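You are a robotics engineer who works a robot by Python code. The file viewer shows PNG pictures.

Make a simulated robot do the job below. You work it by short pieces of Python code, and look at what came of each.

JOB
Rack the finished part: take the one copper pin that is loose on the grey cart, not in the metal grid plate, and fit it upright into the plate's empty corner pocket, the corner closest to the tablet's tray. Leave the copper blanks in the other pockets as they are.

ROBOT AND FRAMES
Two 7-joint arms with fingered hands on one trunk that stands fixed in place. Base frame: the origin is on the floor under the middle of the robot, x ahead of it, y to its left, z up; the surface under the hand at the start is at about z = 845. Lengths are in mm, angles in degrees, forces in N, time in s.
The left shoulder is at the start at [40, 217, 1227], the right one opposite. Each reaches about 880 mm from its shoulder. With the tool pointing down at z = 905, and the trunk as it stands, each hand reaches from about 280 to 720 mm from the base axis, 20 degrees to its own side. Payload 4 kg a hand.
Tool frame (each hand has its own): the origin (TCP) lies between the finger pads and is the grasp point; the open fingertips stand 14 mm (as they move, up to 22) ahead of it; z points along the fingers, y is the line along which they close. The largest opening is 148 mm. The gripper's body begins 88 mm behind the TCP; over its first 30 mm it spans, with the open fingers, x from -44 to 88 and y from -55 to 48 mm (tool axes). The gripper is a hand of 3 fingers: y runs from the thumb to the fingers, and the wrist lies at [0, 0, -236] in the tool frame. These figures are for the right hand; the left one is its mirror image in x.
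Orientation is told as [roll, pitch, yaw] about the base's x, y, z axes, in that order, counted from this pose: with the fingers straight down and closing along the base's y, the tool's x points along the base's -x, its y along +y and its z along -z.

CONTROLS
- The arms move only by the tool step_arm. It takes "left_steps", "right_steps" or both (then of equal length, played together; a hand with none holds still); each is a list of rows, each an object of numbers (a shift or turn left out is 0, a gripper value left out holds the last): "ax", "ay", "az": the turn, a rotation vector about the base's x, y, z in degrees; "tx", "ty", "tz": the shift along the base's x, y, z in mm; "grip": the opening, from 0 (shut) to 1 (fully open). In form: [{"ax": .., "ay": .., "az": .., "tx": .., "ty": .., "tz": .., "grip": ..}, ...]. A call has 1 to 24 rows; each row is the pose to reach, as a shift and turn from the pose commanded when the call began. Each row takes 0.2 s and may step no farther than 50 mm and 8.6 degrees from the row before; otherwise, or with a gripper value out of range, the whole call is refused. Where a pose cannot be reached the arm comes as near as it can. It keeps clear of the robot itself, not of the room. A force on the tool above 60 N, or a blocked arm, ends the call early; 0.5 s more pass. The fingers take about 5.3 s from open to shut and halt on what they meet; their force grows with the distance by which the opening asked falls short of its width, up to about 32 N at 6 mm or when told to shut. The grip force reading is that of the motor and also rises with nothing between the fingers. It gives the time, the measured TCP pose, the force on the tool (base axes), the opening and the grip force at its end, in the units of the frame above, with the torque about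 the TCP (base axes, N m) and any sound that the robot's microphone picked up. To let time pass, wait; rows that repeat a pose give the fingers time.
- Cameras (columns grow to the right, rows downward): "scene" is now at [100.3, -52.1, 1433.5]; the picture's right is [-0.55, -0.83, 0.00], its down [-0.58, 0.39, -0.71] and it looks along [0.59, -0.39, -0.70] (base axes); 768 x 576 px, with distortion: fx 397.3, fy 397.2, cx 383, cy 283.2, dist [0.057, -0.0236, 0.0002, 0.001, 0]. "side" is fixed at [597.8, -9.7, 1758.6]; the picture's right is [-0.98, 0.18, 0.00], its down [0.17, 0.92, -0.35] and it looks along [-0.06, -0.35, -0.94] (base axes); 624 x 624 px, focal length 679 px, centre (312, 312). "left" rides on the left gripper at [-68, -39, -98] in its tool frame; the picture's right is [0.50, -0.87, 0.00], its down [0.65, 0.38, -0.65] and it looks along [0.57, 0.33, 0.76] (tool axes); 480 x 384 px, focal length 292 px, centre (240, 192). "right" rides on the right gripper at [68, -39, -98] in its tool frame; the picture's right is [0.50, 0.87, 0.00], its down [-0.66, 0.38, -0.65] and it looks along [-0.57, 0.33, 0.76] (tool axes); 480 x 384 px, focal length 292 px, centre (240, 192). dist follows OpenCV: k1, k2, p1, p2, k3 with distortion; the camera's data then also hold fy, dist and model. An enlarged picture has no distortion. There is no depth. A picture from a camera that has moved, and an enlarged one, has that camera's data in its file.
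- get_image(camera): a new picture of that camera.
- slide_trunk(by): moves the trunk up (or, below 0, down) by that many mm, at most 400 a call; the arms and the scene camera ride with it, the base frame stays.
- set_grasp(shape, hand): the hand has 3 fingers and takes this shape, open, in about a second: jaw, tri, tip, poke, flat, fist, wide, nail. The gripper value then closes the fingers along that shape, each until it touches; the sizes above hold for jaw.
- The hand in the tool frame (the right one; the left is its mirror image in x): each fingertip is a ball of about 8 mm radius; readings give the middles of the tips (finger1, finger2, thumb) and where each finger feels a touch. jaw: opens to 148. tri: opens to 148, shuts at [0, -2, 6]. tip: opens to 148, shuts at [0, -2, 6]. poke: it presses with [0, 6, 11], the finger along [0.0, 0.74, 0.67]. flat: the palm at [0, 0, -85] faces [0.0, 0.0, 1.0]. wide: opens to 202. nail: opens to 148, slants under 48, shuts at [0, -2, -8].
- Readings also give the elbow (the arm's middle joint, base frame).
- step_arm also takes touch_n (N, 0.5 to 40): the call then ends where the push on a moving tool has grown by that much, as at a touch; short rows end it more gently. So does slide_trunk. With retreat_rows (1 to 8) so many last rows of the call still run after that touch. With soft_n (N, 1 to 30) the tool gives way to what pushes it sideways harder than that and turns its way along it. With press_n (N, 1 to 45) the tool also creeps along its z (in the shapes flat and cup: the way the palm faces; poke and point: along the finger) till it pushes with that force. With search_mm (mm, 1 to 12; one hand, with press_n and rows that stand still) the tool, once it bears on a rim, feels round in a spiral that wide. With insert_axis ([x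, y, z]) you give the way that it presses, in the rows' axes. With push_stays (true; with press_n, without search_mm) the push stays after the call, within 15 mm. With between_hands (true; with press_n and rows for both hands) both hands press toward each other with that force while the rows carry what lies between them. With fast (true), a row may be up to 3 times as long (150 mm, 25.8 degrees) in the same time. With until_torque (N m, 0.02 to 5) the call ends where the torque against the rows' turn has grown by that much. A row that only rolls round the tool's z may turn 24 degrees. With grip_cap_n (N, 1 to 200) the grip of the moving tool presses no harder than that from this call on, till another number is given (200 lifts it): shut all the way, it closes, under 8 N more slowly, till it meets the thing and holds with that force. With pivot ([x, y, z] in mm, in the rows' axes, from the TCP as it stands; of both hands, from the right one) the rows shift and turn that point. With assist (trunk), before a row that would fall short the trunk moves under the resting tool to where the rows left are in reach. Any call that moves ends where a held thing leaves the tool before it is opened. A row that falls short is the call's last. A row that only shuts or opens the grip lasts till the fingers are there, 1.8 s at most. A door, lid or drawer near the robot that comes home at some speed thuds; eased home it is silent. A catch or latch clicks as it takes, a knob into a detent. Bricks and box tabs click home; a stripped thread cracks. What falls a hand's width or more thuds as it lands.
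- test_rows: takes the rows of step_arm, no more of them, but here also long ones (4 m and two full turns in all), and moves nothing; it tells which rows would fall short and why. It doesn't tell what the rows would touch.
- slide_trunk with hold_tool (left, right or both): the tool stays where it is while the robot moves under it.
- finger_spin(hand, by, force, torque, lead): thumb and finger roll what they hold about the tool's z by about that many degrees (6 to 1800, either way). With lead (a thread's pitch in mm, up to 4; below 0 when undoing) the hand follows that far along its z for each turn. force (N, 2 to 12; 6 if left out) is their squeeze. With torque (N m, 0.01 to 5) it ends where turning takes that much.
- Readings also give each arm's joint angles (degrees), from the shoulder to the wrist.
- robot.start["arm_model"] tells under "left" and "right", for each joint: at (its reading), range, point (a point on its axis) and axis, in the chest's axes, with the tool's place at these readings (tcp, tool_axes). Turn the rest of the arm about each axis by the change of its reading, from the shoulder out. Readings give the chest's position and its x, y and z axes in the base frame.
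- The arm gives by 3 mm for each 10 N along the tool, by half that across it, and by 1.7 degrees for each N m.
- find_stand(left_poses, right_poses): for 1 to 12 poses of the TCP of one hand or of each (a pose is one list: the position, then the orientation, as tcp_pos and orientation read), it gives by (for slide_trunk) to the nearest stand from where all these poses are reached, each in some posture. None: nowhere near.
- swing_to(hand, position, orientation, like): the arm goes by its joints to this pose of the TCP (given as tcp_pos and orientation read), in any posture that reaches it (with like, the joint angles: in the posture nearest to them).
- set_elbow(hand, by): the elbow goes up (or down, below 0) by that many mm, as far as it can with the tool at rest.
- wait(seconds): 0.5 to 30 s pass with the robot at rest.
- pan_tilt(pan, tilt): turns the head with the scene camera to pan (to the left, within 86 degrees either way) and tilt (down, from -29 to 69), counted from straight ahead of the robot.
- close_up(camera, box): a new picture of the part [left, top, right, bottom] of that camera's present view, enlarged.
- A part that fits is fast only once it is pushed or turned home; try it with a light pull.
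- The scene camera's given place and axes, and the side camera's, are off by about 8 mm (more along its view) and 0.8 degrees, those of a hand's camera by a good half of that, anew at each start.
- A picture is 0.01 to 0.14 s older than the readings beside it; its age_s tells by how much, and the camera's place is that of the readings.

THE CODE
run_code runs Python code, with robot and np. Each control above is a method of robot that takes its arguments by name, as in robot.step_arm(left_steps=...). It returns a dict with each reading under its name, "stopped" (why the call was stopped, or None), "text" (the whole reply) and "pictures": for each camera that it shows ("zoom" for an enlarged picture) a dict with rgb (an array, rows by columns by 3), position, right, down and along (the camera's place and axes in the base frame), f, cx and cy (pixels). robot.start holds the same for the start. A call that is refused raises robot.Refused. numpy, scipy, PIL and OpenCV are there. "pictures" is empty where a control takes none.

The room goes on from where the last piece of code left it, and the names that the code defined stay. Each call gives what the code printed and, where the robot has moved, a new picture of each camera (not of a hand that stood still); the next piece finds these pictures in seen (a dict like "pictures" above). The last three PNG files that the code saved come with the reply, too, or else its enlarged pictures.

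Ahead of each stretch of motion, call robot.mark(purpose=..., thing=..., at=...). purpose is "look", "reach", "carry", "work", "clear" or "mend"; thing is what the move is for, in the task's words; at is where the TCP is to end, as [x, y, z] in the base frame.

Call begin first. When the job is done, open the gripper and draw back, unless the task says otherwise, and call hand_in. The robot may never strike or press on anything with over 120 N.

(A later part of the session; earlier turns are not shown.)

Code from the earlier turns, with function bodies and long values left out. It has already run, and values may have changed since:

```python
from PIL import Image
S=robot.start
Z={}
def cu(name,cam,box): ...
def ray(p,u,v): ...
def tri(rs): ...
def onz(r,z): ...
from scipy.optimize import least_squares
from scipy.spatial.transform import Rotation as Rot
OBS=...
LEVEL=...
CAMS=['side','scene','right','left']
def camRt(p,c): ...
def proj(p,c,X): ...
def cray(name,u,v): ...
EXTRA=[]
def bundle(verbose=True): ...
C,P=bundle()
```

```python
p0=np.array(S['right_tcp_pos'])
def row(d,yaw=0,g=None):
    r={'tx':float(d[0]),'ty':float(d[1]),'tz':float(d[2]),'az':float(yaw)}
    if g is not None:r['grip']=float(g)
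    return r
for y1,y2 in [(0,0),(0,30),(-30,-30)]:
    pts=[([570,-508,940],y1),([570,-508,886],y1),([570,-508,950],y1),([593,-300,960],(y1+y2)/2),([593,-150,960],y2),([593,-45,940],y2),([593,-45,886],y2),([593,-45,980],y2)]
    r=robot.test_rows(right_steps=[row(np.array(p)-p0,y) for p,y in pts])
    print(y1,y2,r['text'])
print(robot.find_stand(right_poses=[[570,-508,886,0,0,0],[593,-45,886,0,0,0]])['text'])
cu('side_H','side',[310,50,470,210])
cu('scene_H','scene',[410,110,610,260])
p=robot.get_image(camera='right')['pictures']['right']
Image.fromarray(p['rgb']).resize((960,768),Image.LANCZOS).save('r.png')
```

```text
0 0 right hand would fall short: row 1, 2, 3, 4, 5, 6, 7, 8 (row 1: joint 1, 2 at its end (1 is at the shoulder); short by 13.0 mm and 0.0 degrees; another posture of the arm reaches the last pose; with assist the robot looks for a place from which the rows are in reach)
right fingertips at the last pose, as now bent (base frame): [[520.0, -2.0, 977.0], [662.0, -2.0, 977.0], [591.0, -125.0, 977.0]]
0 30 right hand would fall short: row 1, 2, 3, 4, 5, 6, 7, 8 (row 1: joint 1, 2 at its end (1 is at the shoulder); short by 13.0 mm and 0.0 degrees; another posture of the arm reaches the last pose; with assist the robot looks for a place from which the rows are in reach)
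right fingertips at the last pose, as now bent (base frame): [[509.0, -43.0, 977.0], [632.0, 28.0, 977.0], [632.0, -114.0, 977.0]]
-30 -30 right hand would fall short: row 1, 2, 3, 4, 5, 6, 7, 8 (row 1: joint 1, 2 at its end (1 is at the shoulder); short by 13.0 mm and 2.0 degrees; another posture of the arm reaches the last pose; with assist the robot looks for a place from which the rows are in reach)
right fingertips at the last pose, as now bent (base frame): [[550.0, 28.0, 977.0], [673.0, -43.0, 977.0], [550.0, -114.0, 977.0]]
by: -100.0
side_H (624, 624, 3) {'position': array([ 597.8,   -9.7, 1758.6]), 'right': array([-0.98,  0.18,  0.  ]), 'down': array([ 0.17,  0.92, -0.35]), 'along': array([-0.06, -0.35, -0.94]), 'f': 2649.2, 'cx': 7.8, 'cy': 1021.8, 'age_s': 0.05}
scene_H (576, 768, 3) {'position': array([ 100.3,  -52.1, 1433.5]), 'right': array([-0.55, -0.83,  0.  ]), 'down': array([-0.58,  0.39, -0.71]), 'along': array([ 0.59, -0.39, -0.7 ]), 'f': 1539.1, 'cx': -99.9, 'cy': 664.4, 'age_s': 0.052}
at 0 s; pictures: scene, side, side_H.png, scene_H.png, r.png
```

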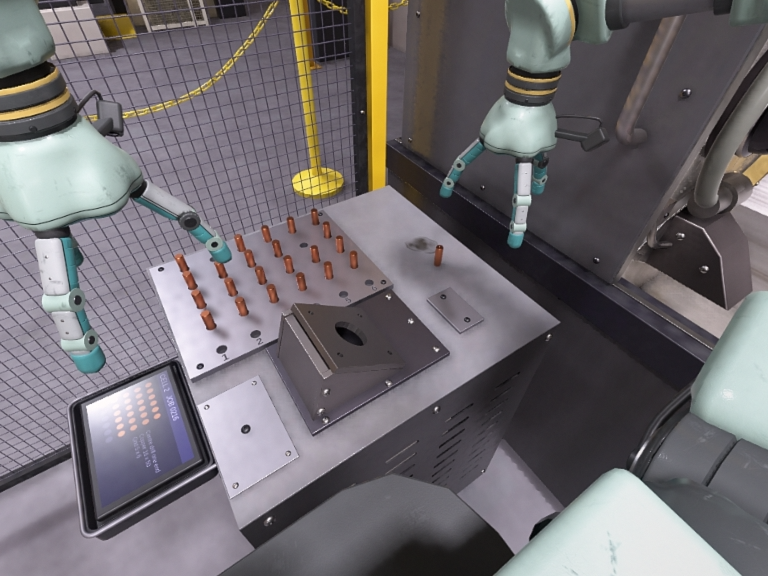

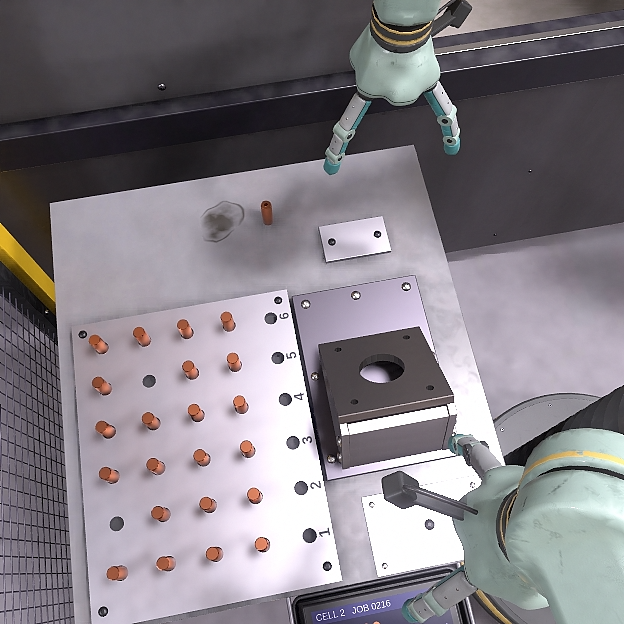

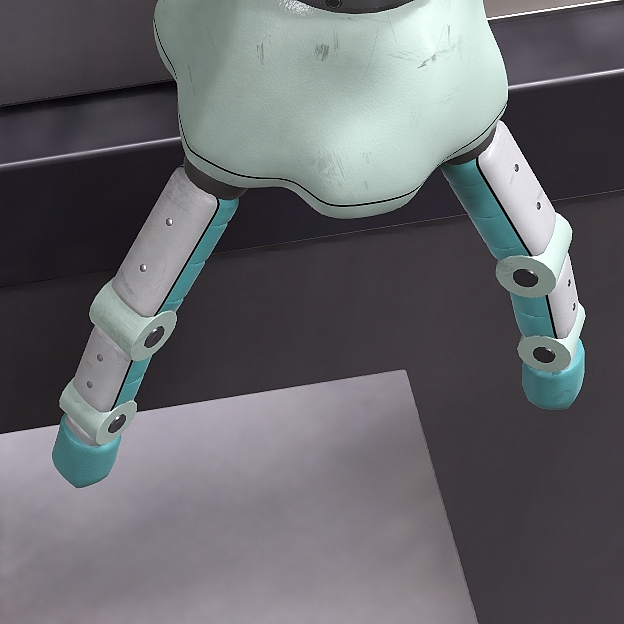

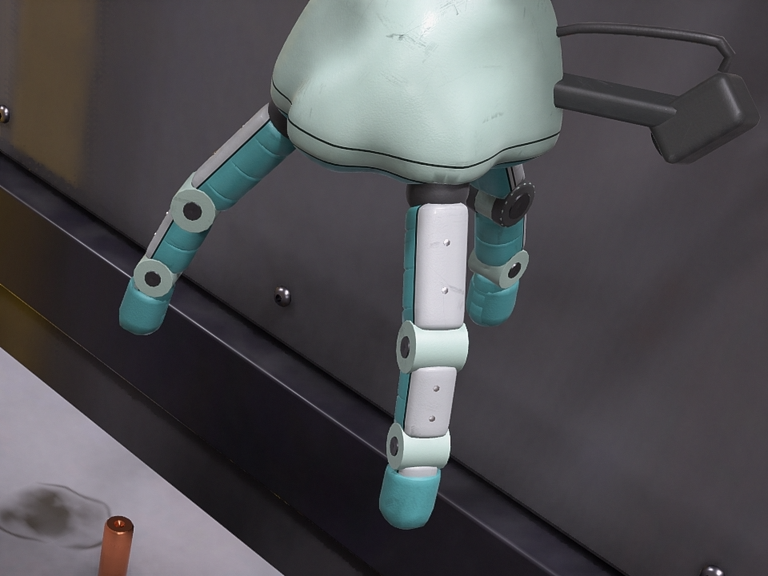

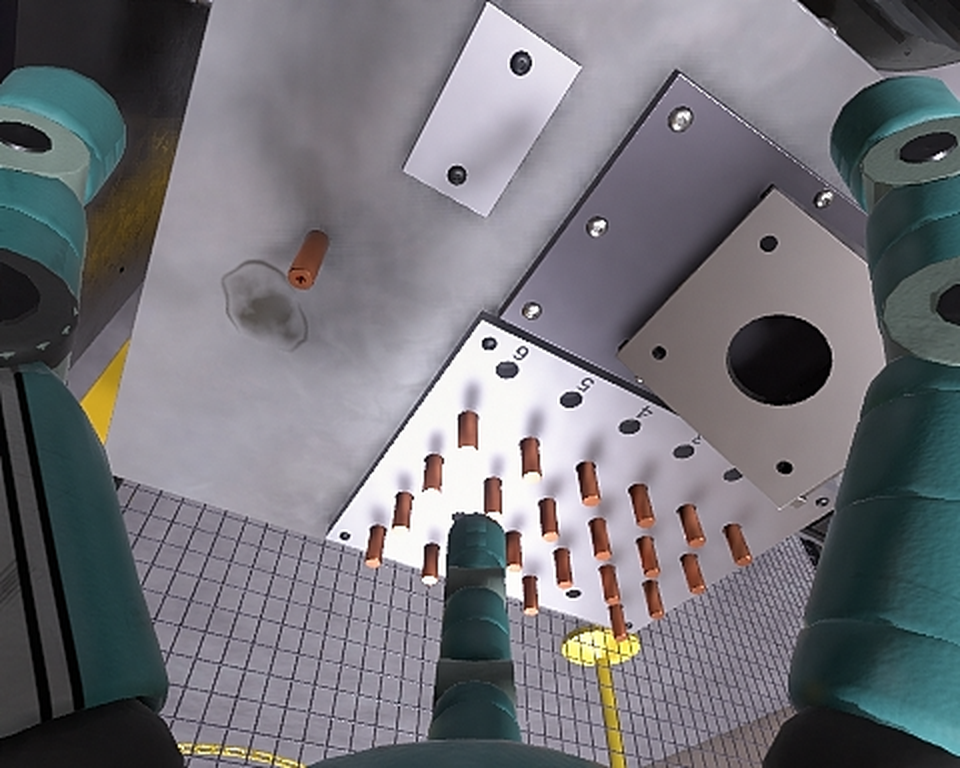

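```python
AM=S['arm_model']
def fk(side,q,ch=None,cax=None,full=False):
    m=AM[side];ch=np.array(S['chest position'] if ch is None else ch);A=np.array(S['chest axes'] if cax is None else cax).T
    R=np.eye(3);t=np.zeros(3);pts=[]
    for i in range(7):
        p=np.array(m['point'][i]);a=np.array(m['axis'][i]);a=a/np.linalg.norm(a)
        pts.append(R@p+t)
        Ri=Rot.from_rotvec(a*np.radians(q[i]-m['at'][i])).as_matrix()
        t=R@(p-Ri@p)+t;R=R@Ri
    tcp=R@np.array(m['tcp'])+t;T=R@np.array(m['tool_axes']).T
    if full:return ch+A@tcp,A@T,np.array([ch+A@p for p in pts])
    return ch+A@tcp,A@T
q0=np.array(S['right_joint angles'])
print(fk('right',q0,full=True))
print(fk('left',S['left_joint angles'],full=True))
T0=np.diag([-1.,1,-1])
def Tof(o):return Rot.from_euler('xyz',o,degrees=True).as_matrix()@T0
def ik(side,pos,o,qi,ch=None,w=0.01):
    rg=np.array(AM[side]['range']);T=Tof(o)
    def r(q):
        p,R=fk(side,q,ch)
        return np.r_[p-pos,Rot.from_matrix(R@T.T).as_rotvec()*300,w*(q-qi)]
    s=least_squares(r,np.clip(qi,rg[:,0]+1,rg[:,1]-1),bounds=(rg[:,0],rg[:,1]))
    return s.x,np.linalg.norm(s.fun[:6])
rng=np.random.default_rng(0);rg=np.array(AM['right']['range'])
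for pos in ([570,-508,886],[593,-45,886]):
    print(pos);L=[]
    for i in range(50):
        q,e=ik('right',np.array(pos),[0,0,0],rng.uniform(rg[:,0],rg[:,1]))
        if e<0.5:L.append(q)
    for q in sorted(L,key=lambda q:q[0]):print(q.round(0),fk('right',q,full=True)[2][3].round(0))
def sray(cam,u,v):
    p=S['pictures'][cam];o,d=ray(p,u,v)
    R0,_=camRt(p,np.zeros(6));R,t=camRt(p,C[cam]);return t,R@R0.T@d
print('rivet',tri([sray('side',162,86),cray('scene_H',282,296)]))
print('cart corner',tri([sray('side',414,145),sray('scene',560,322)]),tri([sray('side',50,204),sray('scene',389,185)]))
```

```text
(array([ 420.74, -466.15, 1102.9 ]), array([[-1., -0.,  0.],
       [-0.,  1., -0.],
       [-0., -0., -1.]]), array([[  39.9 , -145.2 , 1227.58],
       [  39.91, -215.4 , 1227.65],
       [  64.93, -307.22, 1281.95],
       [ 152.63, -516.98, 1402.53],
       [ 245.78, -517.13, 1391.44],
       [ 419.78, -465.87, 1338.61],
       [ 420.04, -466.  , 1283.61]]))
(array([ 447.97,    3.29, 1168.13]), array([[-1., -0.,  0.],
       [-0.,  1., -0.],
       [-0., -0., -1.]]), array([[  39.9 ,  147.6 , 1227.64],
       [  39.9 ,  217.7 , 1227.67],
       [ 138.88,  242.42, 1267.68],
       [ 375.71,  270.64, 1364.49],
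       [ 417.23,  188.91, 1384.57],
       [ 447.26,    3.39, 1403.84],
       [ 447.43,    3.41, 1348.84]]))
[570, -508, 886]
[  56.   32.   -5.   47.   71. -133.  -60.] [ 313. -408. 1077.]
[  56.   26.   12.   47.   55. -136.  -66.] [ 326. -382. 1071.]
[ 56.  35. -13.  47. 164. 130.  28.] [ 308. -420. 1084.]
[  56.   26.   13.   47.   54. -136.  -67.] [ 327. -379. 1070.]
[  57.   37.  -20.   47.   82. -127.  -58.] [ 304. -428. 1090.]
[ 60.  17.  37.  47. 107. 132.   2.] [ 350. -341. 1079.]
[  61.   43.  -41.   47. -164.  117.   44.] [ 297. -450. 1113.]
[  61.   43.  -41.   47. -164.  117.   44.] [ 297. -450. 1113.]
[  61.   43.  -41.   47. -164.  117.   44.] [ 297. -450. 1113.]
[  62.   44.  -44.   47. -160.  116.   45.] [ 296. -453. 1117.]
[  63.   44.  -45.   47. -159.  115.   46.] [ 296. -454. 1119.]
[  76.   49.  -84.   47. -123.   97.   59.] [ 297. -469. 1168.]
[ 77.   8.  87.  47.  71. 103.   3.] [ 389. -297. 1151.]
[82.  8. 97. 47. 63. 96.  5.] [ 392. -298. 1172.]
[ 83.   9. 100.  47.  61.  94.   6.] [ 393. -299. 1176.]
[ 83.   9. 100.  47.  61.  94.   6.] [ 393. -299. 1177.]
[ 84.   9. 103.  47.  59.  92.   7.] [ 393. -300. 1183.]
[  86.   48. -109.   47.  128.  -86.  -67.] [ 305. -467. 1199.]
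[  86.   10.  110.   47.  -76.  -87. -120.] [ 394. -304. 1195.]
[  87.   48. -111.   47.  -99.   85.   63.] [ 306. -466. 1203.]
[  89.   47. -118.   47.  -93.   82.   63.] [ 309. -464. 1211.]
[  90.   11.  119.   47.  -87.  -82. -121.] [ 393. -311. 1211.]
[ 90.  11. 119.  47.  46.  82.  12.] [ 393. -311. 1211.]
[ 98.  18. 146.  47.  19.  68.  26.] [ 382. -346. 1249.]
[  98.   18.  147.   47. -125.  -68. -116.] [ 381. -347. 1250.]
[ 98.  18. 147.  47.  18.  68.  27.] [ 381. -347. 1250.]
[  98.   41. -147.   47.  -65.   71.   61.] [ 326. -443. 1242.]
[593, -45, 886]
[  52.  -20.    2.   60.   45. -148.  -21.] [ 330.  -92. 1041.]
[  52.  -17.   -4.   60.   55. -150.  -15.] [ 334. -108. 1038.]
[ 53. -23.   9.  60.  99. 145.  36.] [ 326.  -77. 1046.]
[ 53. -23.   9.  60.  99. 145.  36.] [ 326.  -77. 1046.]
[  53.  -23.    9.   60.   35. -145.  -28.] [ 326.  -77. 1046.]
[  53.  -23.    9.   60.   35. -145.  -28.] [ 326.  -77. 1046.]
[  53.  -23.    9.   60.   35. -145.  -28.] [ 326.  -77. 1046.]
[  53.  -23.    9.   60.   35. -145.  -28.] [ 326.  -77. 1046.]
[ 56.  -4. -31.  60. 147. 145.  63.] [ 356. -172. 1047.]
[ 59.  -0. -41.  60. 164. 138.  75.] [ 365. -194. 1060.]
[ 59.  -0. -41.  60. 164. 138.  75.] [ 365. -194. 1060.]
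[  67.    6.  -63.   60. -164.  122.   94.] [ 382. -227. 1098.]
[  74.    8.  -78.   60. -145.  110.  104.] [ 392. -239. 1130.]
[  77.    9.  -85.   60. -135.  104.  109.] [ 396. -242. 1148.]
[  78.    9.  -87.   60. -132.  102.  110.] [ 398. -242. 1153.]
[  80.    9.  -92.   60. -127.   99.  112.] [ 400. -242. 1164.]
[ 81.   9. -95.  60. 115. -96.  -9.] [ 401. -242. 1170.]
[  84.    8. -101.   60. -116.   92.  115.] [ 403. -240. 1185.]
[  87.    8. -106.   60.  121.  -88.  -13.] [ 404. -237. 1197.]
[  88.    8. -109.   60. -107.   86.  117.] [ 405. -235. 1203.]
[  88.    7. -110.   60. -106.   85.  117.] [ 405. -234. 1205.]
[  90.    6. -116.   60.  127.  -81.  -16.] [ 406. -229. 1218.]
[  95.    4. -127.   60.  135.  -73.  -21.] [ 406. -214. 1242.]
[  99.   -0. -139.   60.  -69.   65.  116.] [ 404. -193. 1264.]
[ 102.   -3. -147.   60.  -58.   61.  113.] [ 401. -177. 1276.]
rivet (array([ 696.8 , -749.86,  887.9 ]), [1.0, 1.0])
cart corner (array([ 316.94, -599.7 ,  842.43]), [0.2, 0.2]) (array([ 896.16, -599.76,  842.28]), [0.5, 0.5])
at 0 s; pictures: none, as the robot has not moved
```

```python
def ony(r,y):
    o,d=r;return o+d*(y-o[1])/d[1]
for nm,u,v in [('handle mount',640,135),('handle low',622,128),('handle top',678,22),('hose',705,205),('hose2',750,90),('bracket',665,240),('door edge',610,280)]:
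    print(nm,ony(sray('scene',u,v),-750),ony(sray('scene',u,v),-690))
for tgt,qi in [([570,-508,980],[86,48,-110,47,-100,85,63]),([570,-508,980],[100,45,-120,47,-90,85,63]),([570,-508,980],[75,50,-70,55,-130,105,60])]:
    q1,e=ik('right',np.array(tgt),[0,0,0],np.array(qi,float));print(q1.round(0),e)
    for s in np.linspace(0,1,11):
        p,R,pts=fk('right',q0+(q1-q0)*s,full=True)
        print(round(s,1),p.round(0),Rot.from_matrix(R@T0.T).as_euler('xyz',degrees=True).round(0),'elbow',pts[3].round(0),'wrist',pts[5].round(0))
```

```text
handle mount [ 400.35 -750.   1135.76] [ 374.7  -690.   1161.03]
handle low [ 432.34 -750.   1135.6 ] [ 403.95 -690.   1160.88]
handle top [ 422.01 -750.   1287.34] [ 394.51 -690.   1299.65]
hose [ 265.34 -750.   1077.35] [ 251.23 -690.   1107.61]
hose2 [ 298.59 -750.   1234.57] [ 281.63 -690.   1251.38]
bracket [ 284.45 -750.    996.22] [ 268.7  -690.   1033.41]
door edge [ 327.11 -750.    864.92] [ 307.72 -690.    913.34]
[  99.   50. -114.   52. -104.   96.   60.] 0.0005005764002408822
0.0 [ 421. -466. 1103.] [-0. -0.  0.] elbow [ 153. -517. 1403.] wrist [ 420. -466. 1339.]
0.1 [ 393. -538. 1096.] [  3.  -3. -10.] elbow [ 104. -544. 1377.] wrist [ 379. -547. 1331.]
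0.2 [ 365. -585. 1066.] [  8.  -3. -19.] elbow [  70. -564. 1338.] wrist [ 342. -610. 1299.]
0.3 [ 348. -606. 1020.] [ 13.  -2. -24.] elbow [  54. -576. 1291.] wrist [ 320. -651. 1250.]
0.4 [ 348. -604.  969.] [ 17.   1. -26.] elbow [  59. -581. 1244.] wrist [ 320. -669. 1194.]
0.5 [ 364. -584.  923.] [ 21.   3. -24.] elbow [  83. -578. 1203.] wrist [ 341. -665. 1143.]
0.6 [ 395. -556.  890.] [ 22.   5. -21.] elbow [ 121. -569. 1177.] wrist [ 381. -645. 1108.]
0.7 [ 434. -527.  877.] [ 21.   5. -15.] elbow [ 168. -553. 1167.] wrist [ 431. -614. 1096.]
0.8 [ 479. -506.  886.] [17.  4. -9.] elbow [ 217. -532. 1178.] wrist [ 485. -578. 1110.]
0.9 [ 525. -499.  919.] [10.  3. -4.] elbow [ 262. -506. 1208.] wrist [ 533. -541. 1150.]
1.0 [ 570. -508.  980.] [ 0. -0. -0.] elbow [ 295. -477. 1255.] wrist [ 570. -508. 1216.]
[ 103.   48. -125.   52.  -94.   91.   61.] 0.0003730427951047142
0.0 [ 421. -466. 1103.] [-0. -0.  0.] elbow [ 153. -517. 1403.] wrist [ 420. -466. 1339.]
0.1 [ 390. -537. 1092.] [  4.  -3. -11.] elbow [ 102. -544. 1376.] wrist [ 377. -551. 1327.]
0.2 [ 361. -582. 1058.] [  9.  -2. -20.] elbow [  68. -565. 1335.] wrist [ 339. -615. 1290.]
0.3 [ 344. -599. 1007.] [ 15.  -0. -25.] elbow [  53. -577. 1286.] wrist [ 317. -654. 1235.]
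0.4 [ 345. -591.  953.] [ 20.   3. -26.] elbow [  60. -581. 1238.] wrist [ 318. -668. 1174.]
0.5 [ 363. -566.  906.] [ 24.   5. -24.] elbow [  86. -578. 1198.] wrist [ 342. -660. 1121.]
0.6 [ 394. -534.  875.] [ 25.   7. -20.] elbow [ 127. -567. 1173.] wrist [ 384. -636. 1087.]
0.7 [ 434. -505.  863.] [ 24.   7. -15.] elbow [ 176. -550. 1167.] wrist [ 435. -603. 1077.]
0.8 [ 478. -488.  874.] [19.  6. -9.] elbow [ 226. -528. 1183.] wrist [ 488. -568. 1096.]
0.9 [ 525. -489.  911.] [11.  3. -4.] elbow [ 269. -501. 1219.] wrist [ 536. -535. 1142.]
1.0 [ 570. -508.  980.] [ 0.  0. -0.] elbow [ 298. -471. 1271.] wrist [ 570. -508. 1216.]
[  83.   51.  -78.   52. -135.  114.   53.] 0.0008513959831018053
0.0 [ 421. -466. 1103.] [-0. -0.  0.] elbow [ 153. -517. 1403.] wrist [ 420. -466. 1339.]
0.1 [ 401. -537. 1105.] [ 1. -4. -8.] elbow [ 108. -543. 1378.] wrist [ 385. -539. 1340.]
0.2 [ 378. -590. 1086.] [  3.  -6. -15.] elbow [  76. -562. 1341.] wrist [ 352. -598. 1321.]
0.3 [ 361. -622. 1052.] [  7.  -5. -20.] elbow [  60. -575. 1297.] wrist [ 331. -641. 1285.]
0.4 [ 358. -634. 1009.] [ 10.  -4. -22.] elbow [  61. -580. 1251.] wrist [ 327. -665. 1240.]
0.5 [ 369. -627.  966.] [ 12.  -2. -22.] elbow [  79. -579. 1210.] wrist [ 343. -671. 1196.]
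0.6 [ 396. -608.  933.] [ 14.  -0. -20.] elbow [ 112. -571. 1178.] wrist [ 376. -660. 1162.]
0.7 [ 433. -581.  914.] [ 14.   1. -16.] elbow [ 154. -557. 1160.] wrist [ 422. -635. 1143.]
0.8 [ 477. -552.  914.] [ 11.   1. -10.] elbow [ 202. -536. 1158.] wrist [ 474. -599. 1145.]
0.9 [ 524. -527.  936.] [ 7.  1. -5.] elbow [ 250. -511. 1173.] wrist [ 526. -556. 1170.]
1.0 [ 570. -508.  980.] [-0. -0. -0.] elbow [ 292. -480. 1205.] wrist [ 570. -508. 1216.]
at 0 s; pictures: none, as the robot has not moved
```

```python
for ps in ([[570,-508,886,0,0,0]],[[593,-45,886,0,0,0]],[[570,-508,940,0,0,0]],[[570,-508,886,0,0,30]],[[570,-508,886,0,0,-30]]):
    print(ps,robot.find_stand(right_poses=ps)['text'])
def path(qa,qb,n=15):
    out=[fk('right',qa+(qb-qa)*s,full=True) for s in np.linspace(0,1,n)]
    return np.array([o[0] for o in out]),[o[1] for o in out],np.array([o[2] for o in out])
from scipy.optimize import minimize
goal=np.array([570,-508,940.])
def cost(q):
    p,R,pts=path(q0,q,11)
    L=np.linalg.norm(np.diff(p,axis=0),axis=1).sum()+np.linalg.norm(p[-1]-goal)
    Rs=R+[T0]
    A=sum(np.degrees(np.linalg.norm(Rot.from_matrix(Rs[i+1]@Rs[i].T).as_rotvec())) for i in range(len(Rs)-1))
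    c=L+2*A
    c+=5*max(0,-560-pts[:,5,1].min())+5*max(0,-530-p[:,1].min())
    c+=5*max(0,min(p[0,2],p[-1,2])-25-p[:,2].min())+5*max(0,980-p[:,2].min())
    c+=20*max(0,q[1]-68)+20*max(0,QM-q[0])
    return c
for QM in (45,60,80):
    s=minimize(cost,np.array([QM+5,65,-QM-10,85,-120,105,70.]),method='Powell',options={'maxfev':3000})
    q1=s.x;print(QM,q1.round(0),s.fun)
    p,R,pts=path(q0,q1,9)
    for i in range(9):print(p[i].round(0),Rot.from_matrix(R[i]@T0.T).as_euler('xyz',degrees=True).round(0),'elbow',pts[i,3].round(0),'wrist',pts[i,5].round(0))
```

```text
[[570, -508, 886, 0, 0, 0]] by: -100.0
[[593, -45, 886, 0, 0, 0]] by: -100.0
[[570, -508, 940, 0, 0, 0]] by: 0.0
[[570, -508, 886, 0, 0, 30]] by: -100.0
[[570, -508, 886, 0, 0, -30]] by: -100.0
45 [  88.   68.  -57.  107. -132.  137.   81.] 709.5310480018942
[ 421. -466. 1103.] [-0. -0.  0.] elbow [ 153. -517. 1403.] wrist [ 420. -466. 1339.]
[ 385. -508. 1115.] [ 1. -2. -7.] elbow [ 100. -542. 1383.] wrist [ 376. -512. 1351.]
[ 357. -528. 1110.] [  5.  -3. -13.] elbow [  63. -560. 1349.] wrist [ 342. -544. 1345.]
[ 344. -528. 1096.] [  9.  -3. -15.] elbow [  46. -573. 1306.] wrist [ 324. -559. 1329.]
[ 348. -512. 1083.] [ 12.  -2. -16.] elbow [  51. -580. 1263.] wrist [ 325. -558. 1313.]
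[ 365. -484. 1078.] [ 15.  -3. -14.] elbow [  75. -580. 1230.] wrist [ 341. -540. 1306.]
[ 390. -449. 1088.] [ 16.  -4. -10.] elbow [ 113. -574. 1212.] wrist [ 364. -509. 1314.]
[ 416. -411. 1112.] [14. -6. -6.] elbow [ 158. -562. 1214.] wrist [ 387. -465. 1340.]
[ 438. -375. 1151.] [ 9. -9. -2.] elbow [ 201. -545. 1238.] wrist [ 401. -412. 1381.]
60 [  78.   68.  -70.  115. -134.  124.   93.] 664.1622967091109
[ 421. -466. 1103.] [-0. -0.  0.] elbow [ 153. -517. 1403.] wrist [ 420. -466. 1339.]
[ 378. -510. 1098.] [ 0. -0. -8.] elbow [ 103. -542. 1381.] wrist [ 377. -511. 1333.]
[ 344. -529. 1076.] [  3.   1. -13.] elbow [  68. -561. 1346.] wrist [ 344. -540. 1312.]
[ 325. -526. 1047.] [  5.   2. -16.] elbow [  51. -574. 1303.] wrist [ 329. -549. 1281.]
[ 324. -506. 1018.] [  8.   4. -16.] elbow [  54. -580. 1259.] wrist [ 330. -540. 1251.]
[ 336. -474.  998.] [  9.   5. -14.] elbow [  75. -580. 1222.] wrist [ 347. -514. 1230.]
[ 358. -436.  990.] [  8.   5. -10.] elbow [ 111. -574. 1198.] wrist [ 371. -473. 1222.]
[ 385. -399.  996.] [ 6.  3. -5.] elbow [ 155. -561. 1191.] wrist [ 395. -423. 1230.]
[ 412. -366. 1016.] [ 0.  0. -0.] elbow [ 201. -543. 1203.] wrist [ 412. -366. 1251.]
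80 [  90.   68.  -88.  113. -120.  110.  100.] 728.4762753324935
[ 421. -466. 1103.] [-0. -0.  0.] elbow [ 153. -517. 1403.] wrist [ 420. -466. 1339.]
[ 377. -512. 1097.] [ 2. -1. -9.] elbow [  99. -542. 1382.] wrist [ 373. -518. 1332.]
[ 343. -529. 1071.] [  5.  -0. -16.] elbow [  61. -562. 1345.] wrist [ 338. -549. 1306.]
[ 327. -521. 1038.] [  9.   2. -19.] elbow [  45. -575. 1300.] wrist [ 322. -560. 1270.]
[ 329. -494. 1006.] [ 13.   4. -19.] elbow [  51. -581. 1256.] wrist [ 327. -548. 1236.]
[ 344. -454.  986.] [ 15.   5. -16.] elbow [  76. -580. 1221.] wrist [ 348. -518. 1212.]
[ 366. -412.  979.] [ 15.   6. -11.] elbow [ 115. -573. 1203.] wrist [ 377. -474. 1206.]
[ 390. -374.  987.] [11.  4. -5.] elbow [ 161. -560. 1206.] wrist [ 403. -421. 1217.]
[ 413. -348. 1007.] [ 4.  2. -0.] elbow [ 204. -543. 1230.] wrist [ 421. -366. 1242.]
at 0 s; pictures: scene, side
```

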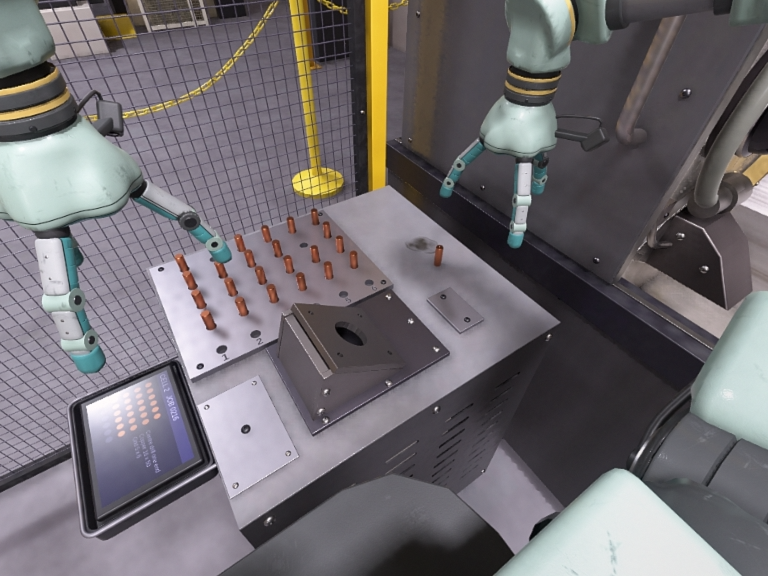

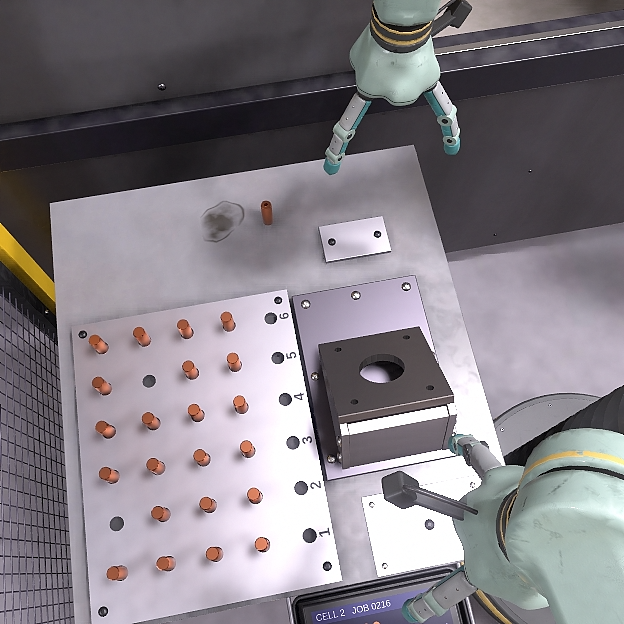

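```python
for ps in ([570,-508,900],[570,-508,915],[550,-490,886],[520,-470,886],[450,-400,886],[593,-45,900],[593,-45,940],[593,-45,980],[593,-200,886],[560,-45,886],[677,-246,905],[650,-237,905]):
    print(ps,robot.find_stand(right_poses=[ps+[0,0,0]])['text'])
for p in ([570,-508,886],[593,-45,886],[593,-45,876]):
    print(p,robot.test_rows(right_steps=[row(np.array(p)-p0)])['text'])
```

```text
[570, -508, 900] by: -100.0
[570, -508, 915] by: 0.0
[550, -490, 886] by: -100.0
[520, -470, 886] by: -100.0
[450, -400, 886] by: 0.0
[593, -45, 900] by: -100.0
[593, -45, 940] by: 0.0
[593, -45, 980] by: 0.0
[593, -200, 886] by: -100.0
[560, -45, 886] by: -100.0
[677, -246, 905] by: None
[650, -237, 905] by: -100.0
[570, -508, 886] right hand would fall short: row 1 (row 1: joint 1, 2 at its end (1 is at the shoulder); short by 44.0 mm and 0.0 degrees; another posture of the arm reaches the last pose; with assist the robot looks for a place from which the rows are in reach)
right fingertips at the last pose, as now bent (base frame): [[497.0, -465.0, 883.0], [639.0, -465.0, 883.0], [568.0, -588.0, 883.0]]
[593, -45, 886] right hand would fall short: row 1 (row 1: joint 1, 2 at its end (1 is at the shoulder); short by 213.0 mm and 0.0 degrees; another posture of the arm reaches the last pose; with assist the robot looks for a place from which the rows are in reach)
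right fingertips at the last pose, as now bent (base frame): [[520.0, -2.0, 883.0], [662.0, -2.0, 883.0], [591.0, -125.0, 883.0]]
[593, -45, 876] right hand would fall short: row 1 (row 1: joint 1, 2 at its end (1 is at the shoulder); short by 218.0 mm and 0.0 degrees; another posture of the arm reaches the last pose; with assist the robot looks for a place from which the rows are in reach)
right fingertips at the last pose, as now bent (base frame): [[520.0, -2.0, 873.0], [662.0, -2.0, 873.0], [591.0, -125.0, 873.0]]
at 0 s; pictures: scene, side
```

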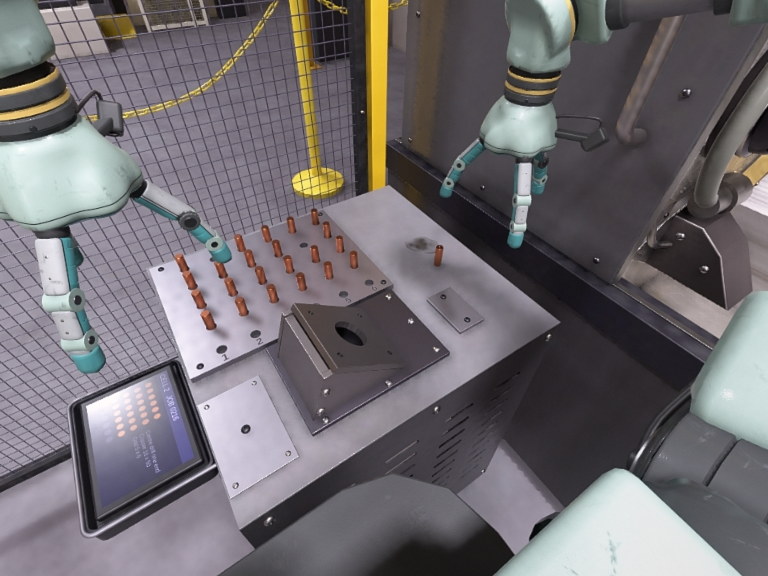

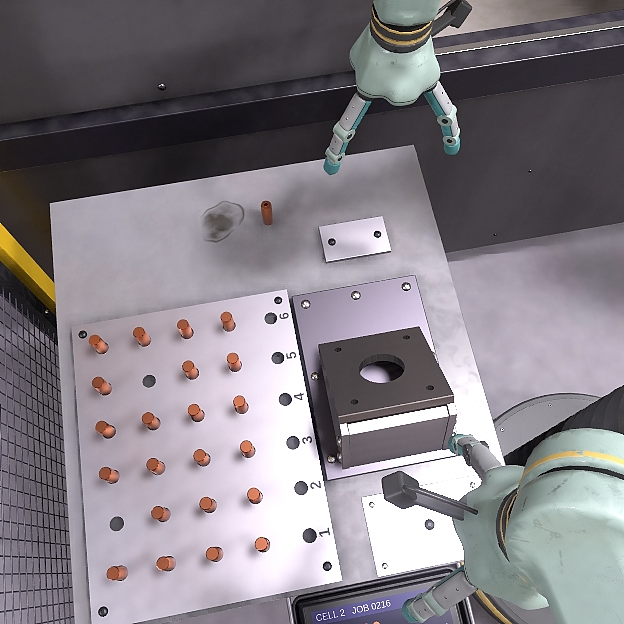

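```python
for tgt in ([420,-380,1020],[430,-390,1020],[440,-390,1025]):
    q1,e=ik('right',np.array(tgt,float),[0,0,0],np.array([78,68,-70,113,-134,124,90.]))
    print(tgt,q1.round(1),e)
    p,R,pts=path(q0,q1,21)
    print(' tcp min',p.min(0).round(0),'wrist min',pts[:,5].min(0).round(0))
    tips=np.array([p[i]+R[i]@np.array(t) for i in range(21) for t in ([71,41,6],[-71,41,6],[0,-82,6],[88,-52,-110])])
    print(' tips',tips.min(0).round(0),tips.max(0).round(0))
```

```text
[420, -380, 1020] [  78.8   68.4  -70.2  112.1 -134.   124.9   89.3] 7.229140166429864e-05
 tcp min [ 325. -535.  993.] wrist min [ 328. -555. 1225.]
 tips [ 227. -614.  975.] [ 492. -339. 1213.]
[430, -390, 1020] [  79.4   68.1  -70.8  109.  -134.3  124.6   86.6] 0.000251168899772082
 tcp min [ 327. -540.  991.] wrist min [ 328. -561. 1224.]
 tips [ 229. -619.  973.] [ 501. -349. 1213.]
[440, -390, 1025] [  80.7   66.7  -71.4  106.7 -134.8  125.5   85.1] 0.0004192502114255916
 tcp min [ 329. -543.  991.] wrist min [ 329. -565. 1224.]
 tips [ 230. -622.  973.] [ 511. -349. 1214.]
at 0 s; pictures: none, as the robot has not moved
```

```python
robot.mark(purpose='reach',thing='loose copper pin',at=[570,-508,887])
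r=robot.swing_to(hand='right',position=[440,-392,1025],orientation=[0,0,0],like=[80.7,66.7,-71.4,106.7,-134.8,125.5,85.1])
print(r['text'])
pc=np.array(r['right_tcp_pos'])
pts=[[570,-508,935],[570,-508,886],[570,-508,950],[593,-300,950],[593,-150,950],[593,-45,930],[593,-45,886],[593,-45,980]]
print(robot.test_rows(right_steps=[row(np.array(p)-pc) for p in pts])['text'])
```

```text
time_s: 5.3
left_tcp_pos: [453.0, -0.3, 1164.9]
left_orientation: [0.0, 0.1, 0.0]
left_ft_force: [0.1, -0.3, 0.2]
left_wrist_torque: [0.0, 0.02, 0.0]
left_finger_gap: 148.0
left_gripper_force: 0.0
left_shape: jaw
left_fingertips: [[-70.8, 40.3, 6.7], [70.7, 41.0, 5.8], [0.3, -82.0, 6.6]]
left_joint angles: [112.1, 12.9, -88.0, 92.3, -108.0, 117.9, -48.9]
left_elbow: [376.8, 269.8, 1363.4]
right_tcp_pos: [440.4, -391.7, 1024.9]
right_orientation: [0.1, -0.1, 0.0]
right_ft_force: [-1.1, 0.7, -0.5]
right_wrist_torque: [0.03, -0.01, -0.02]
right_finger_gap: 147.8
right_gripper_force: 0.0
right_shape: jaw
right_fingertips: [[71.0, 41.0, 5.4], [-70.5, 41.3, 6.2], [-0.3, -81.4, 6.4]]
right_joint angles: [80.1, 67.2, -70.0, 108.0, -135.3, 126.5, 85.3]
right_elbow: [205.5, -542.5, 1208.7]
trunk travel left (down, up): [-398.0, 108.0]
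chest position: [5.1, -1.0, 1226.4]
chest axes: [[1.0, 0.0, -0.0043], [0.0, 1.0, 0.0018], [0.0043, -0.0018, 1.0]]
head pan, tilt: [-33.6, 44.3]
every row is in reach
right fingertips at the last pose, as now bent (base frame): [[522.0, -4.0, 974.0], [664.0, -4.0, 974.0], [593.0, -127.0, 974.0]]
at 5 s; pictures: scene, right, side
```

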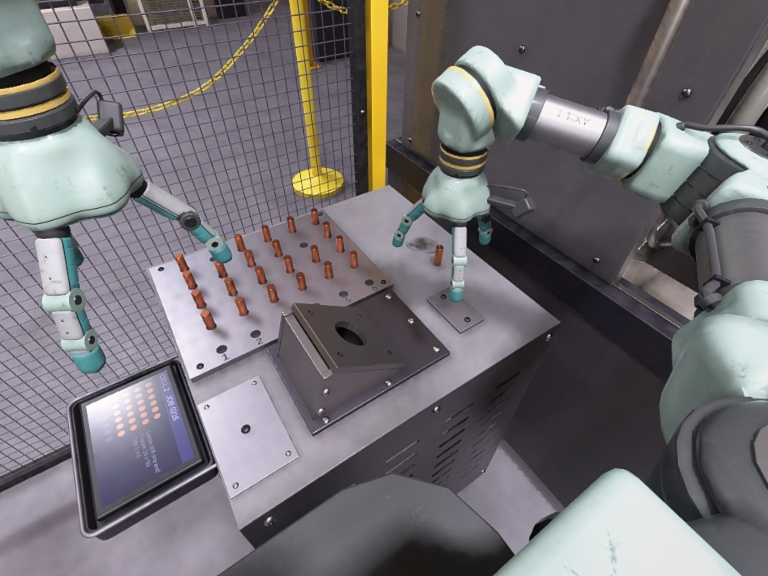

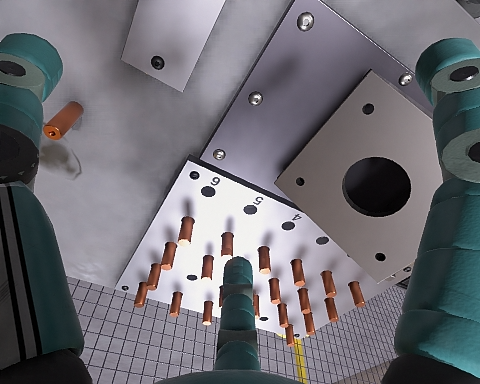

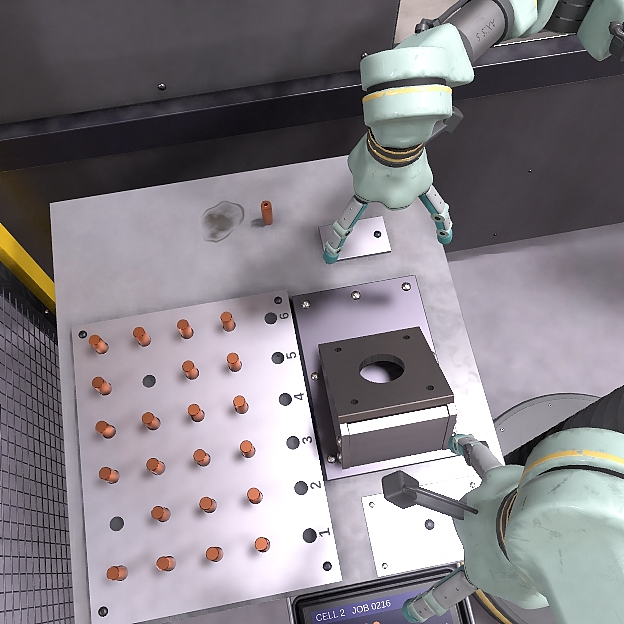

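```python
R1=r
cu('side_H1','side',[310,160,466,316])
cu('scene_H1','scene',[370,192,526,309])
cu('right_E','right',[20,40,280,248])
```

```text
side_H1 (624, 624, 3) {'position': array([ 597.8,   -9.7, 1758.6]), 'right': array([-0.98,  0.18,  0.  ]), 'down': array([ 0.17,  0.92, -0.35]), 'along': array([-0.06, -0.35, -0.94]), 'f': 2717.2, 'cx': 8.0, 'cy': 608.0, 'age_s': 0.021}
scene_H1 (576, 768, 3) {'position': array([ 100.6,  -52. , 1433.1]), 'right': array([-0.55, -0.83,  0.  ]), 'down': array([-0.58,  0.39, -0.71]), 'along': array([ 0.59, -0.4 , -0.7 ]), 'f': 1960.6, 'cx': 66.1, 'cy': 448.6, 'age_s': 0.023}
right_E (384, 480, 3) {'position': array([ 372.7, -431.8, 1123.5]), 'right': array([-0.5 ,  0.87,  0.  ]), 'down': array([0.65, 0.38, 0.66]), 'along': array([ 0.57,  0.33, -0.76]), 'f': 539.1, 'cx': 406.2, 'cy': 280.6, 'age_s': 0.034}
at 5 s; pictures: side_H1.png, scene_H1.png, right_E.png
```

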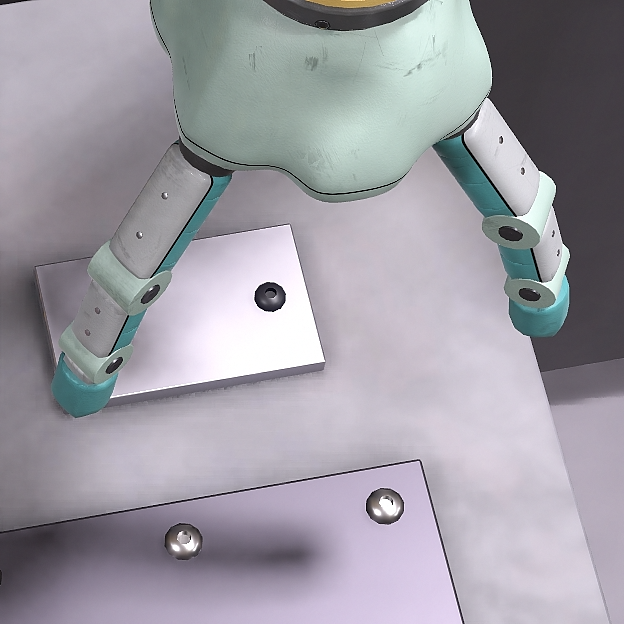

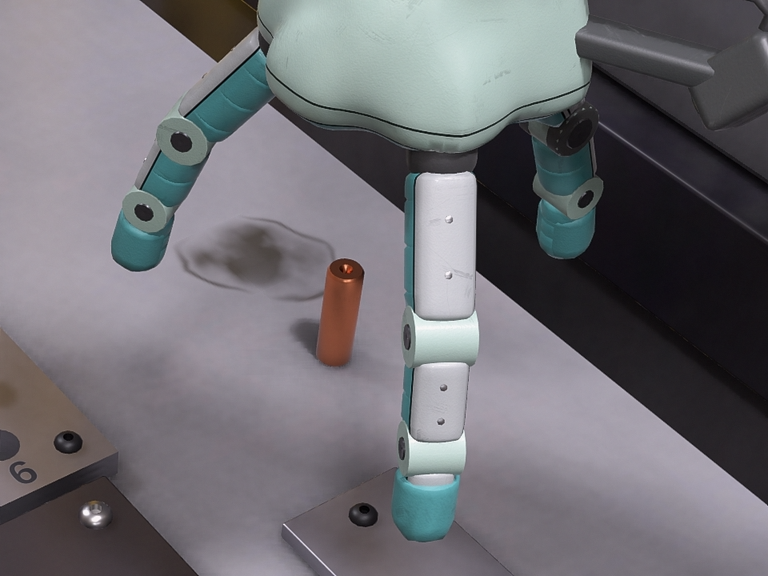

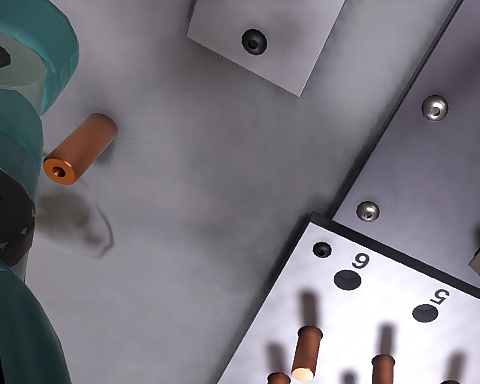

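```python
OBS['pintop']+=[('right_E',59.5,171.5),('scene_H1',346.5,268)]
OBS['sp_a']+=[('right_E',187,37)];OBS['sp_d']+=[('right_E',299.5,96)]
OBS['h6']+=[('right_E',347.5,279.5)];OBS['h5']+=[('right_E',425.5,313)];OBS['pc6']+=[('right_E',310,222)]
Z['right_0']=S['pictures']['right']
def pose(r):return np.array(r['right_tcp_pos']),Rot.from_euler('xyz',r['right_orientation'],degrees=True).as_matrix()
# (picture, reading, key, base angle of the finger, side sign (tangent ccw), u, v)
FO=[('side_H',S,'d',30,1,117,423),('side_H',S,'m',30,1,154.5,337),('side_H',S,'d',150,-1,544,355),('side_H',S,'m',150,-1,524,277),
('scene_H',S,'d',30,1,152,278),('scene_H',S,'m',30,1,191.5,211),('scene_H',S,'d',150,-1,393,446),('scene_H',S,'m',150,-1,404,347),('scene_H',S,'d',270,-1,514,270),
('side_H1',R1,'d',30,1,114.5,365),('side_H1',R1,'m',30,1,150.5,294),('side_H1',R1,'d',150,-1,529.5,294),('side_H1',R1,'m',150,-1,510.5,233.5),
('scene_H1',R1,'d',30,1,144,212),('scene_H1',R1,'m',30,1,180.5,141.5),('scene_H1',R1,'d',150,-1,402,447),('scene_H1',R1,'m',150,-1,407,340),('scene_H1',R1,'d',270,-1,585,200),
('right_0',S,'d',270,-1,12,68),('right_0',S,'d',150,1,464,73.5)]
def bundle(verbose=True):
    names=list(OBS);keys=sorted({f[2] for f in FO})
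    X0=np.array([tri([ray(Z[n],u,v) for n,u,v in OBS[k]])[0] for k in names]+[[70,10,25]]*len(keys))
    allk=names+keys
    def unpack(x):
        return {c:x[6*i:6*i+6] for i,c in enumerate(CAMS)},{k:x[24+3*i:27+3*i] for i,k in enumerate(allk)}
    def fres(C,P):
        r=[]
        for n,rd,k,a,s,u,v in FO:
            t,R=pose(rd);a=np.radians(a);f=P[k]
            X=t+R@np.array([f[0]*np.cos(a)-s*f[1]*np.sin(a),f[0]*np.sin(a)+s*f[1]*np.cos(a),f[2]])
            r+=list(proj(Z[n],C[n.split('_')[0]],X)-[u,v])
        return np.array(r)
    def res(x):
        C,P=unpack(x);r=[]
        for k in names:
            for n,u,v in OBS[k]:
                r+=list((proj(Z[n],C[n.split('_')[0]],P[k])-[u,v])/1.0)
        for g in LEVEL:
            z=np.array([P[k][2] for k in g]);r+=list((z-z.mean())/0.2)
        for c in CAMS:
            s=1 if c in('side','scene') else 0.55
            r+=list(C[c]/(s*np.array([4,4,7,.5,.5,.5])))
        return np.r_[r,fres(C,P)/2]
    o=least_squares(res,np.r_[np.zeros(24),X0.ravel()])
    C,P=unpack(o.x);cov=np.linalg.inv(o.jac.T@o.jac);sC,sP=unpack(np.sqrt(np.diag(cov)))
    print('cost',o.cost,len(o.fun)-len(o.x))
    for c in CAMS:print(c,C[c],sC[c])
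    for k in ['pintop','h1','h2','h6','wt1','sp_a']:print(k,P[k],sP[k],[round(float(np.linalg.norm(proj(Z[n],C[n.split('_')[0]],P[k])-[u,v])),1) for n,u,v in OBS[k]])
    for k in keys:print(k,P[k])
    print(fres(C,P).round(1))
    return C,P
C,P=bundle()
```

```text
cost 34.712338264438436 136
side [-2.51  0.05 -4.27  0.16  0.17  0.17] [1.72 1.72 2.3  0.1  0.12 0.09]
scene [-4.19  0.38  6.72 -0.53  0.19 -0.51] [1.36 1.72 1.7  0.1  0.12 0.07]
right [-0.21  2.96  3.2  -0.14  0.21 -0.41] [0.49 1.34 1.55 0.1  0.1  0.11]
left [ 3.24 -2.98 -3.94  0.41  0.35  0.05] [1.57 1.71 2.21 0.22 0.2  0.21]
pintop [ 572.8  -506.57  895.25] [0.6  0.54 2.15] [0.2, 0.5, 0.6, 1.4, 0.5]
h1 [594.55 -47.62 858.2 ] [0.77 0.83 2.17] [0.2, 0.2]
h2 [ 594.58 -107.3   858.24] [0.71 0.73 2.17] [0.3, 0.3, 0.4]
h6 [ 594.71 -345.89  858.21] [0.62 0.54 2.17] [0.3, 0.6, 0.2, 1.1]
wt1 [ 536.4  -170.13  956.57] [0.55 0.61 2.1 ] [0.4, 0.4, 1.2]
sp_a [ 499.91 -479.02  852.87] [0.59 0.53 2.16] [0.5, 0.8, 1.3, 0.3]
d [77.48  8.05 15.15]
m [65.92  8.45 46.22]
[-0.4 -0.4 -1.2 -0.5 -0.5 -1.1  0.3  0.6  1.2  0.7  1.6  1.6  1.5 -0.
  1.8  1.5 -0.3  0.8  0.9  0.4  0.6  0.5  1.6  1.   1.1  0.5 -1.8 -1.3
 -0.5  0.2 -2.   0.1 -0.9 -3.  -2.2 -1.4 -1.2 -0.3 -2.  -1. ]
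at 5 s; pictures: none, as the robot has not moved
```

```python
def ease(s):
    s=np.clip(s,0,1);return s*s*(3-2*s)
cmd=np.array([440,-392,1025.]);tgt=np.array([572.5,-506.8,922.])
N=19;rows=[]
for i in range(1,N+1):
    s=i/N;d=(tgt-cmd)*np.array([ease(s/0.85),ease(s/0.85),ease(s)])
    rows.append(row(d,0,1+(42/148-1)*s))
robot.mark(purpose='reach',thing='loose copper pin',at=[572.5,-506.8,889])
r=robot.step_arm(right_steps=rows);cmd=tgt;R2=r
def show(r):print('\n'.join(l for l in r['text'].split('\n') if not l.startswith('left_')))
show(r)
cu('side_H2','side',[196,110,326,240])
cu('scene_H2','scene',[385,185,513,281])
cu('right_F','right',[120,40,360,232])
```

```text
time_s: 9.9
right_tcp_pos: [572.7, -506.9, 921.7]
right_orientation: [0.1, -0.1, 0.1]
right_ft_force: [0.3, 0.4, -0.3]
right_wrist_torque: [-0.02, 0.0, -0.01]
right_finger_gap: 41.1
right_gripper_force: 0.0
right_shape: jaw
right_fingertips: [[24.8, 14.1, 5.8], [-25.1, 13.9, 6.4], [0.0, -29.1, 6.0]]
right_joint angles: [75.8, 50.5, -73.4, 52.7, -134.8, 107.5, 56.6]
right_elbow: [288.2, -478.3, 1171.1]
right joints allow a turn about the tool's z of: [130.0, -230.0]
trunk travel left (down, up): [-398.0, 108.0]
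chest position: [5.7, -2.2, 1226.0]
chest axes: [[1.0, 0.0, -0.0049], [0.0, 1.0, 0.0018], [0.0049, -0.0018, 1.0]]
head pan, tilt: [-33.6, 44.3]
side_H2 (624, 624, 3) {'position': array([ 597.8,   -9.7, 1758.6]), 'right': array([-0.98,  0.18,  0.  ]), 'down': array([ 0.17,  0.92, -0.35]), 'along': array([-0.06, -0.35, -0.94]), 'f': 3260.6, 'cx': 556.8, 'cy': 969.6, 'age_s': 0.034}
scene_H2 (576, 768, 3) {'position': array([ 101.4,  -52.1, 1433. ]), 'right': array([-0.55, -0.83,  0.  ]), 'down': array([-0.59,  0.39, -0.71]), 'along': array([ 0.59, -0.39, -0.7 ]), 'f': 2390.5, 'cx': -10.7, 'cy': 588.9, 'age_s': 0.035}
right_F (384, 480, 3) {'position': array([ 505.2, -546.6, 1020.6]), 'right': array([-0.5 ,  0.86,  0.  ]), 'down': array([0.65, 0.38, 0.66]), 'along': array([ 0.57,  0.33, -0.75]), 'f': 584.1, 'cx': 240.0, 'cy': 304.0, 'age_s': 0.046}
at 10 s; pictures: scene, right, side, side_H2.png, scene_H2.png, right_F.png
```

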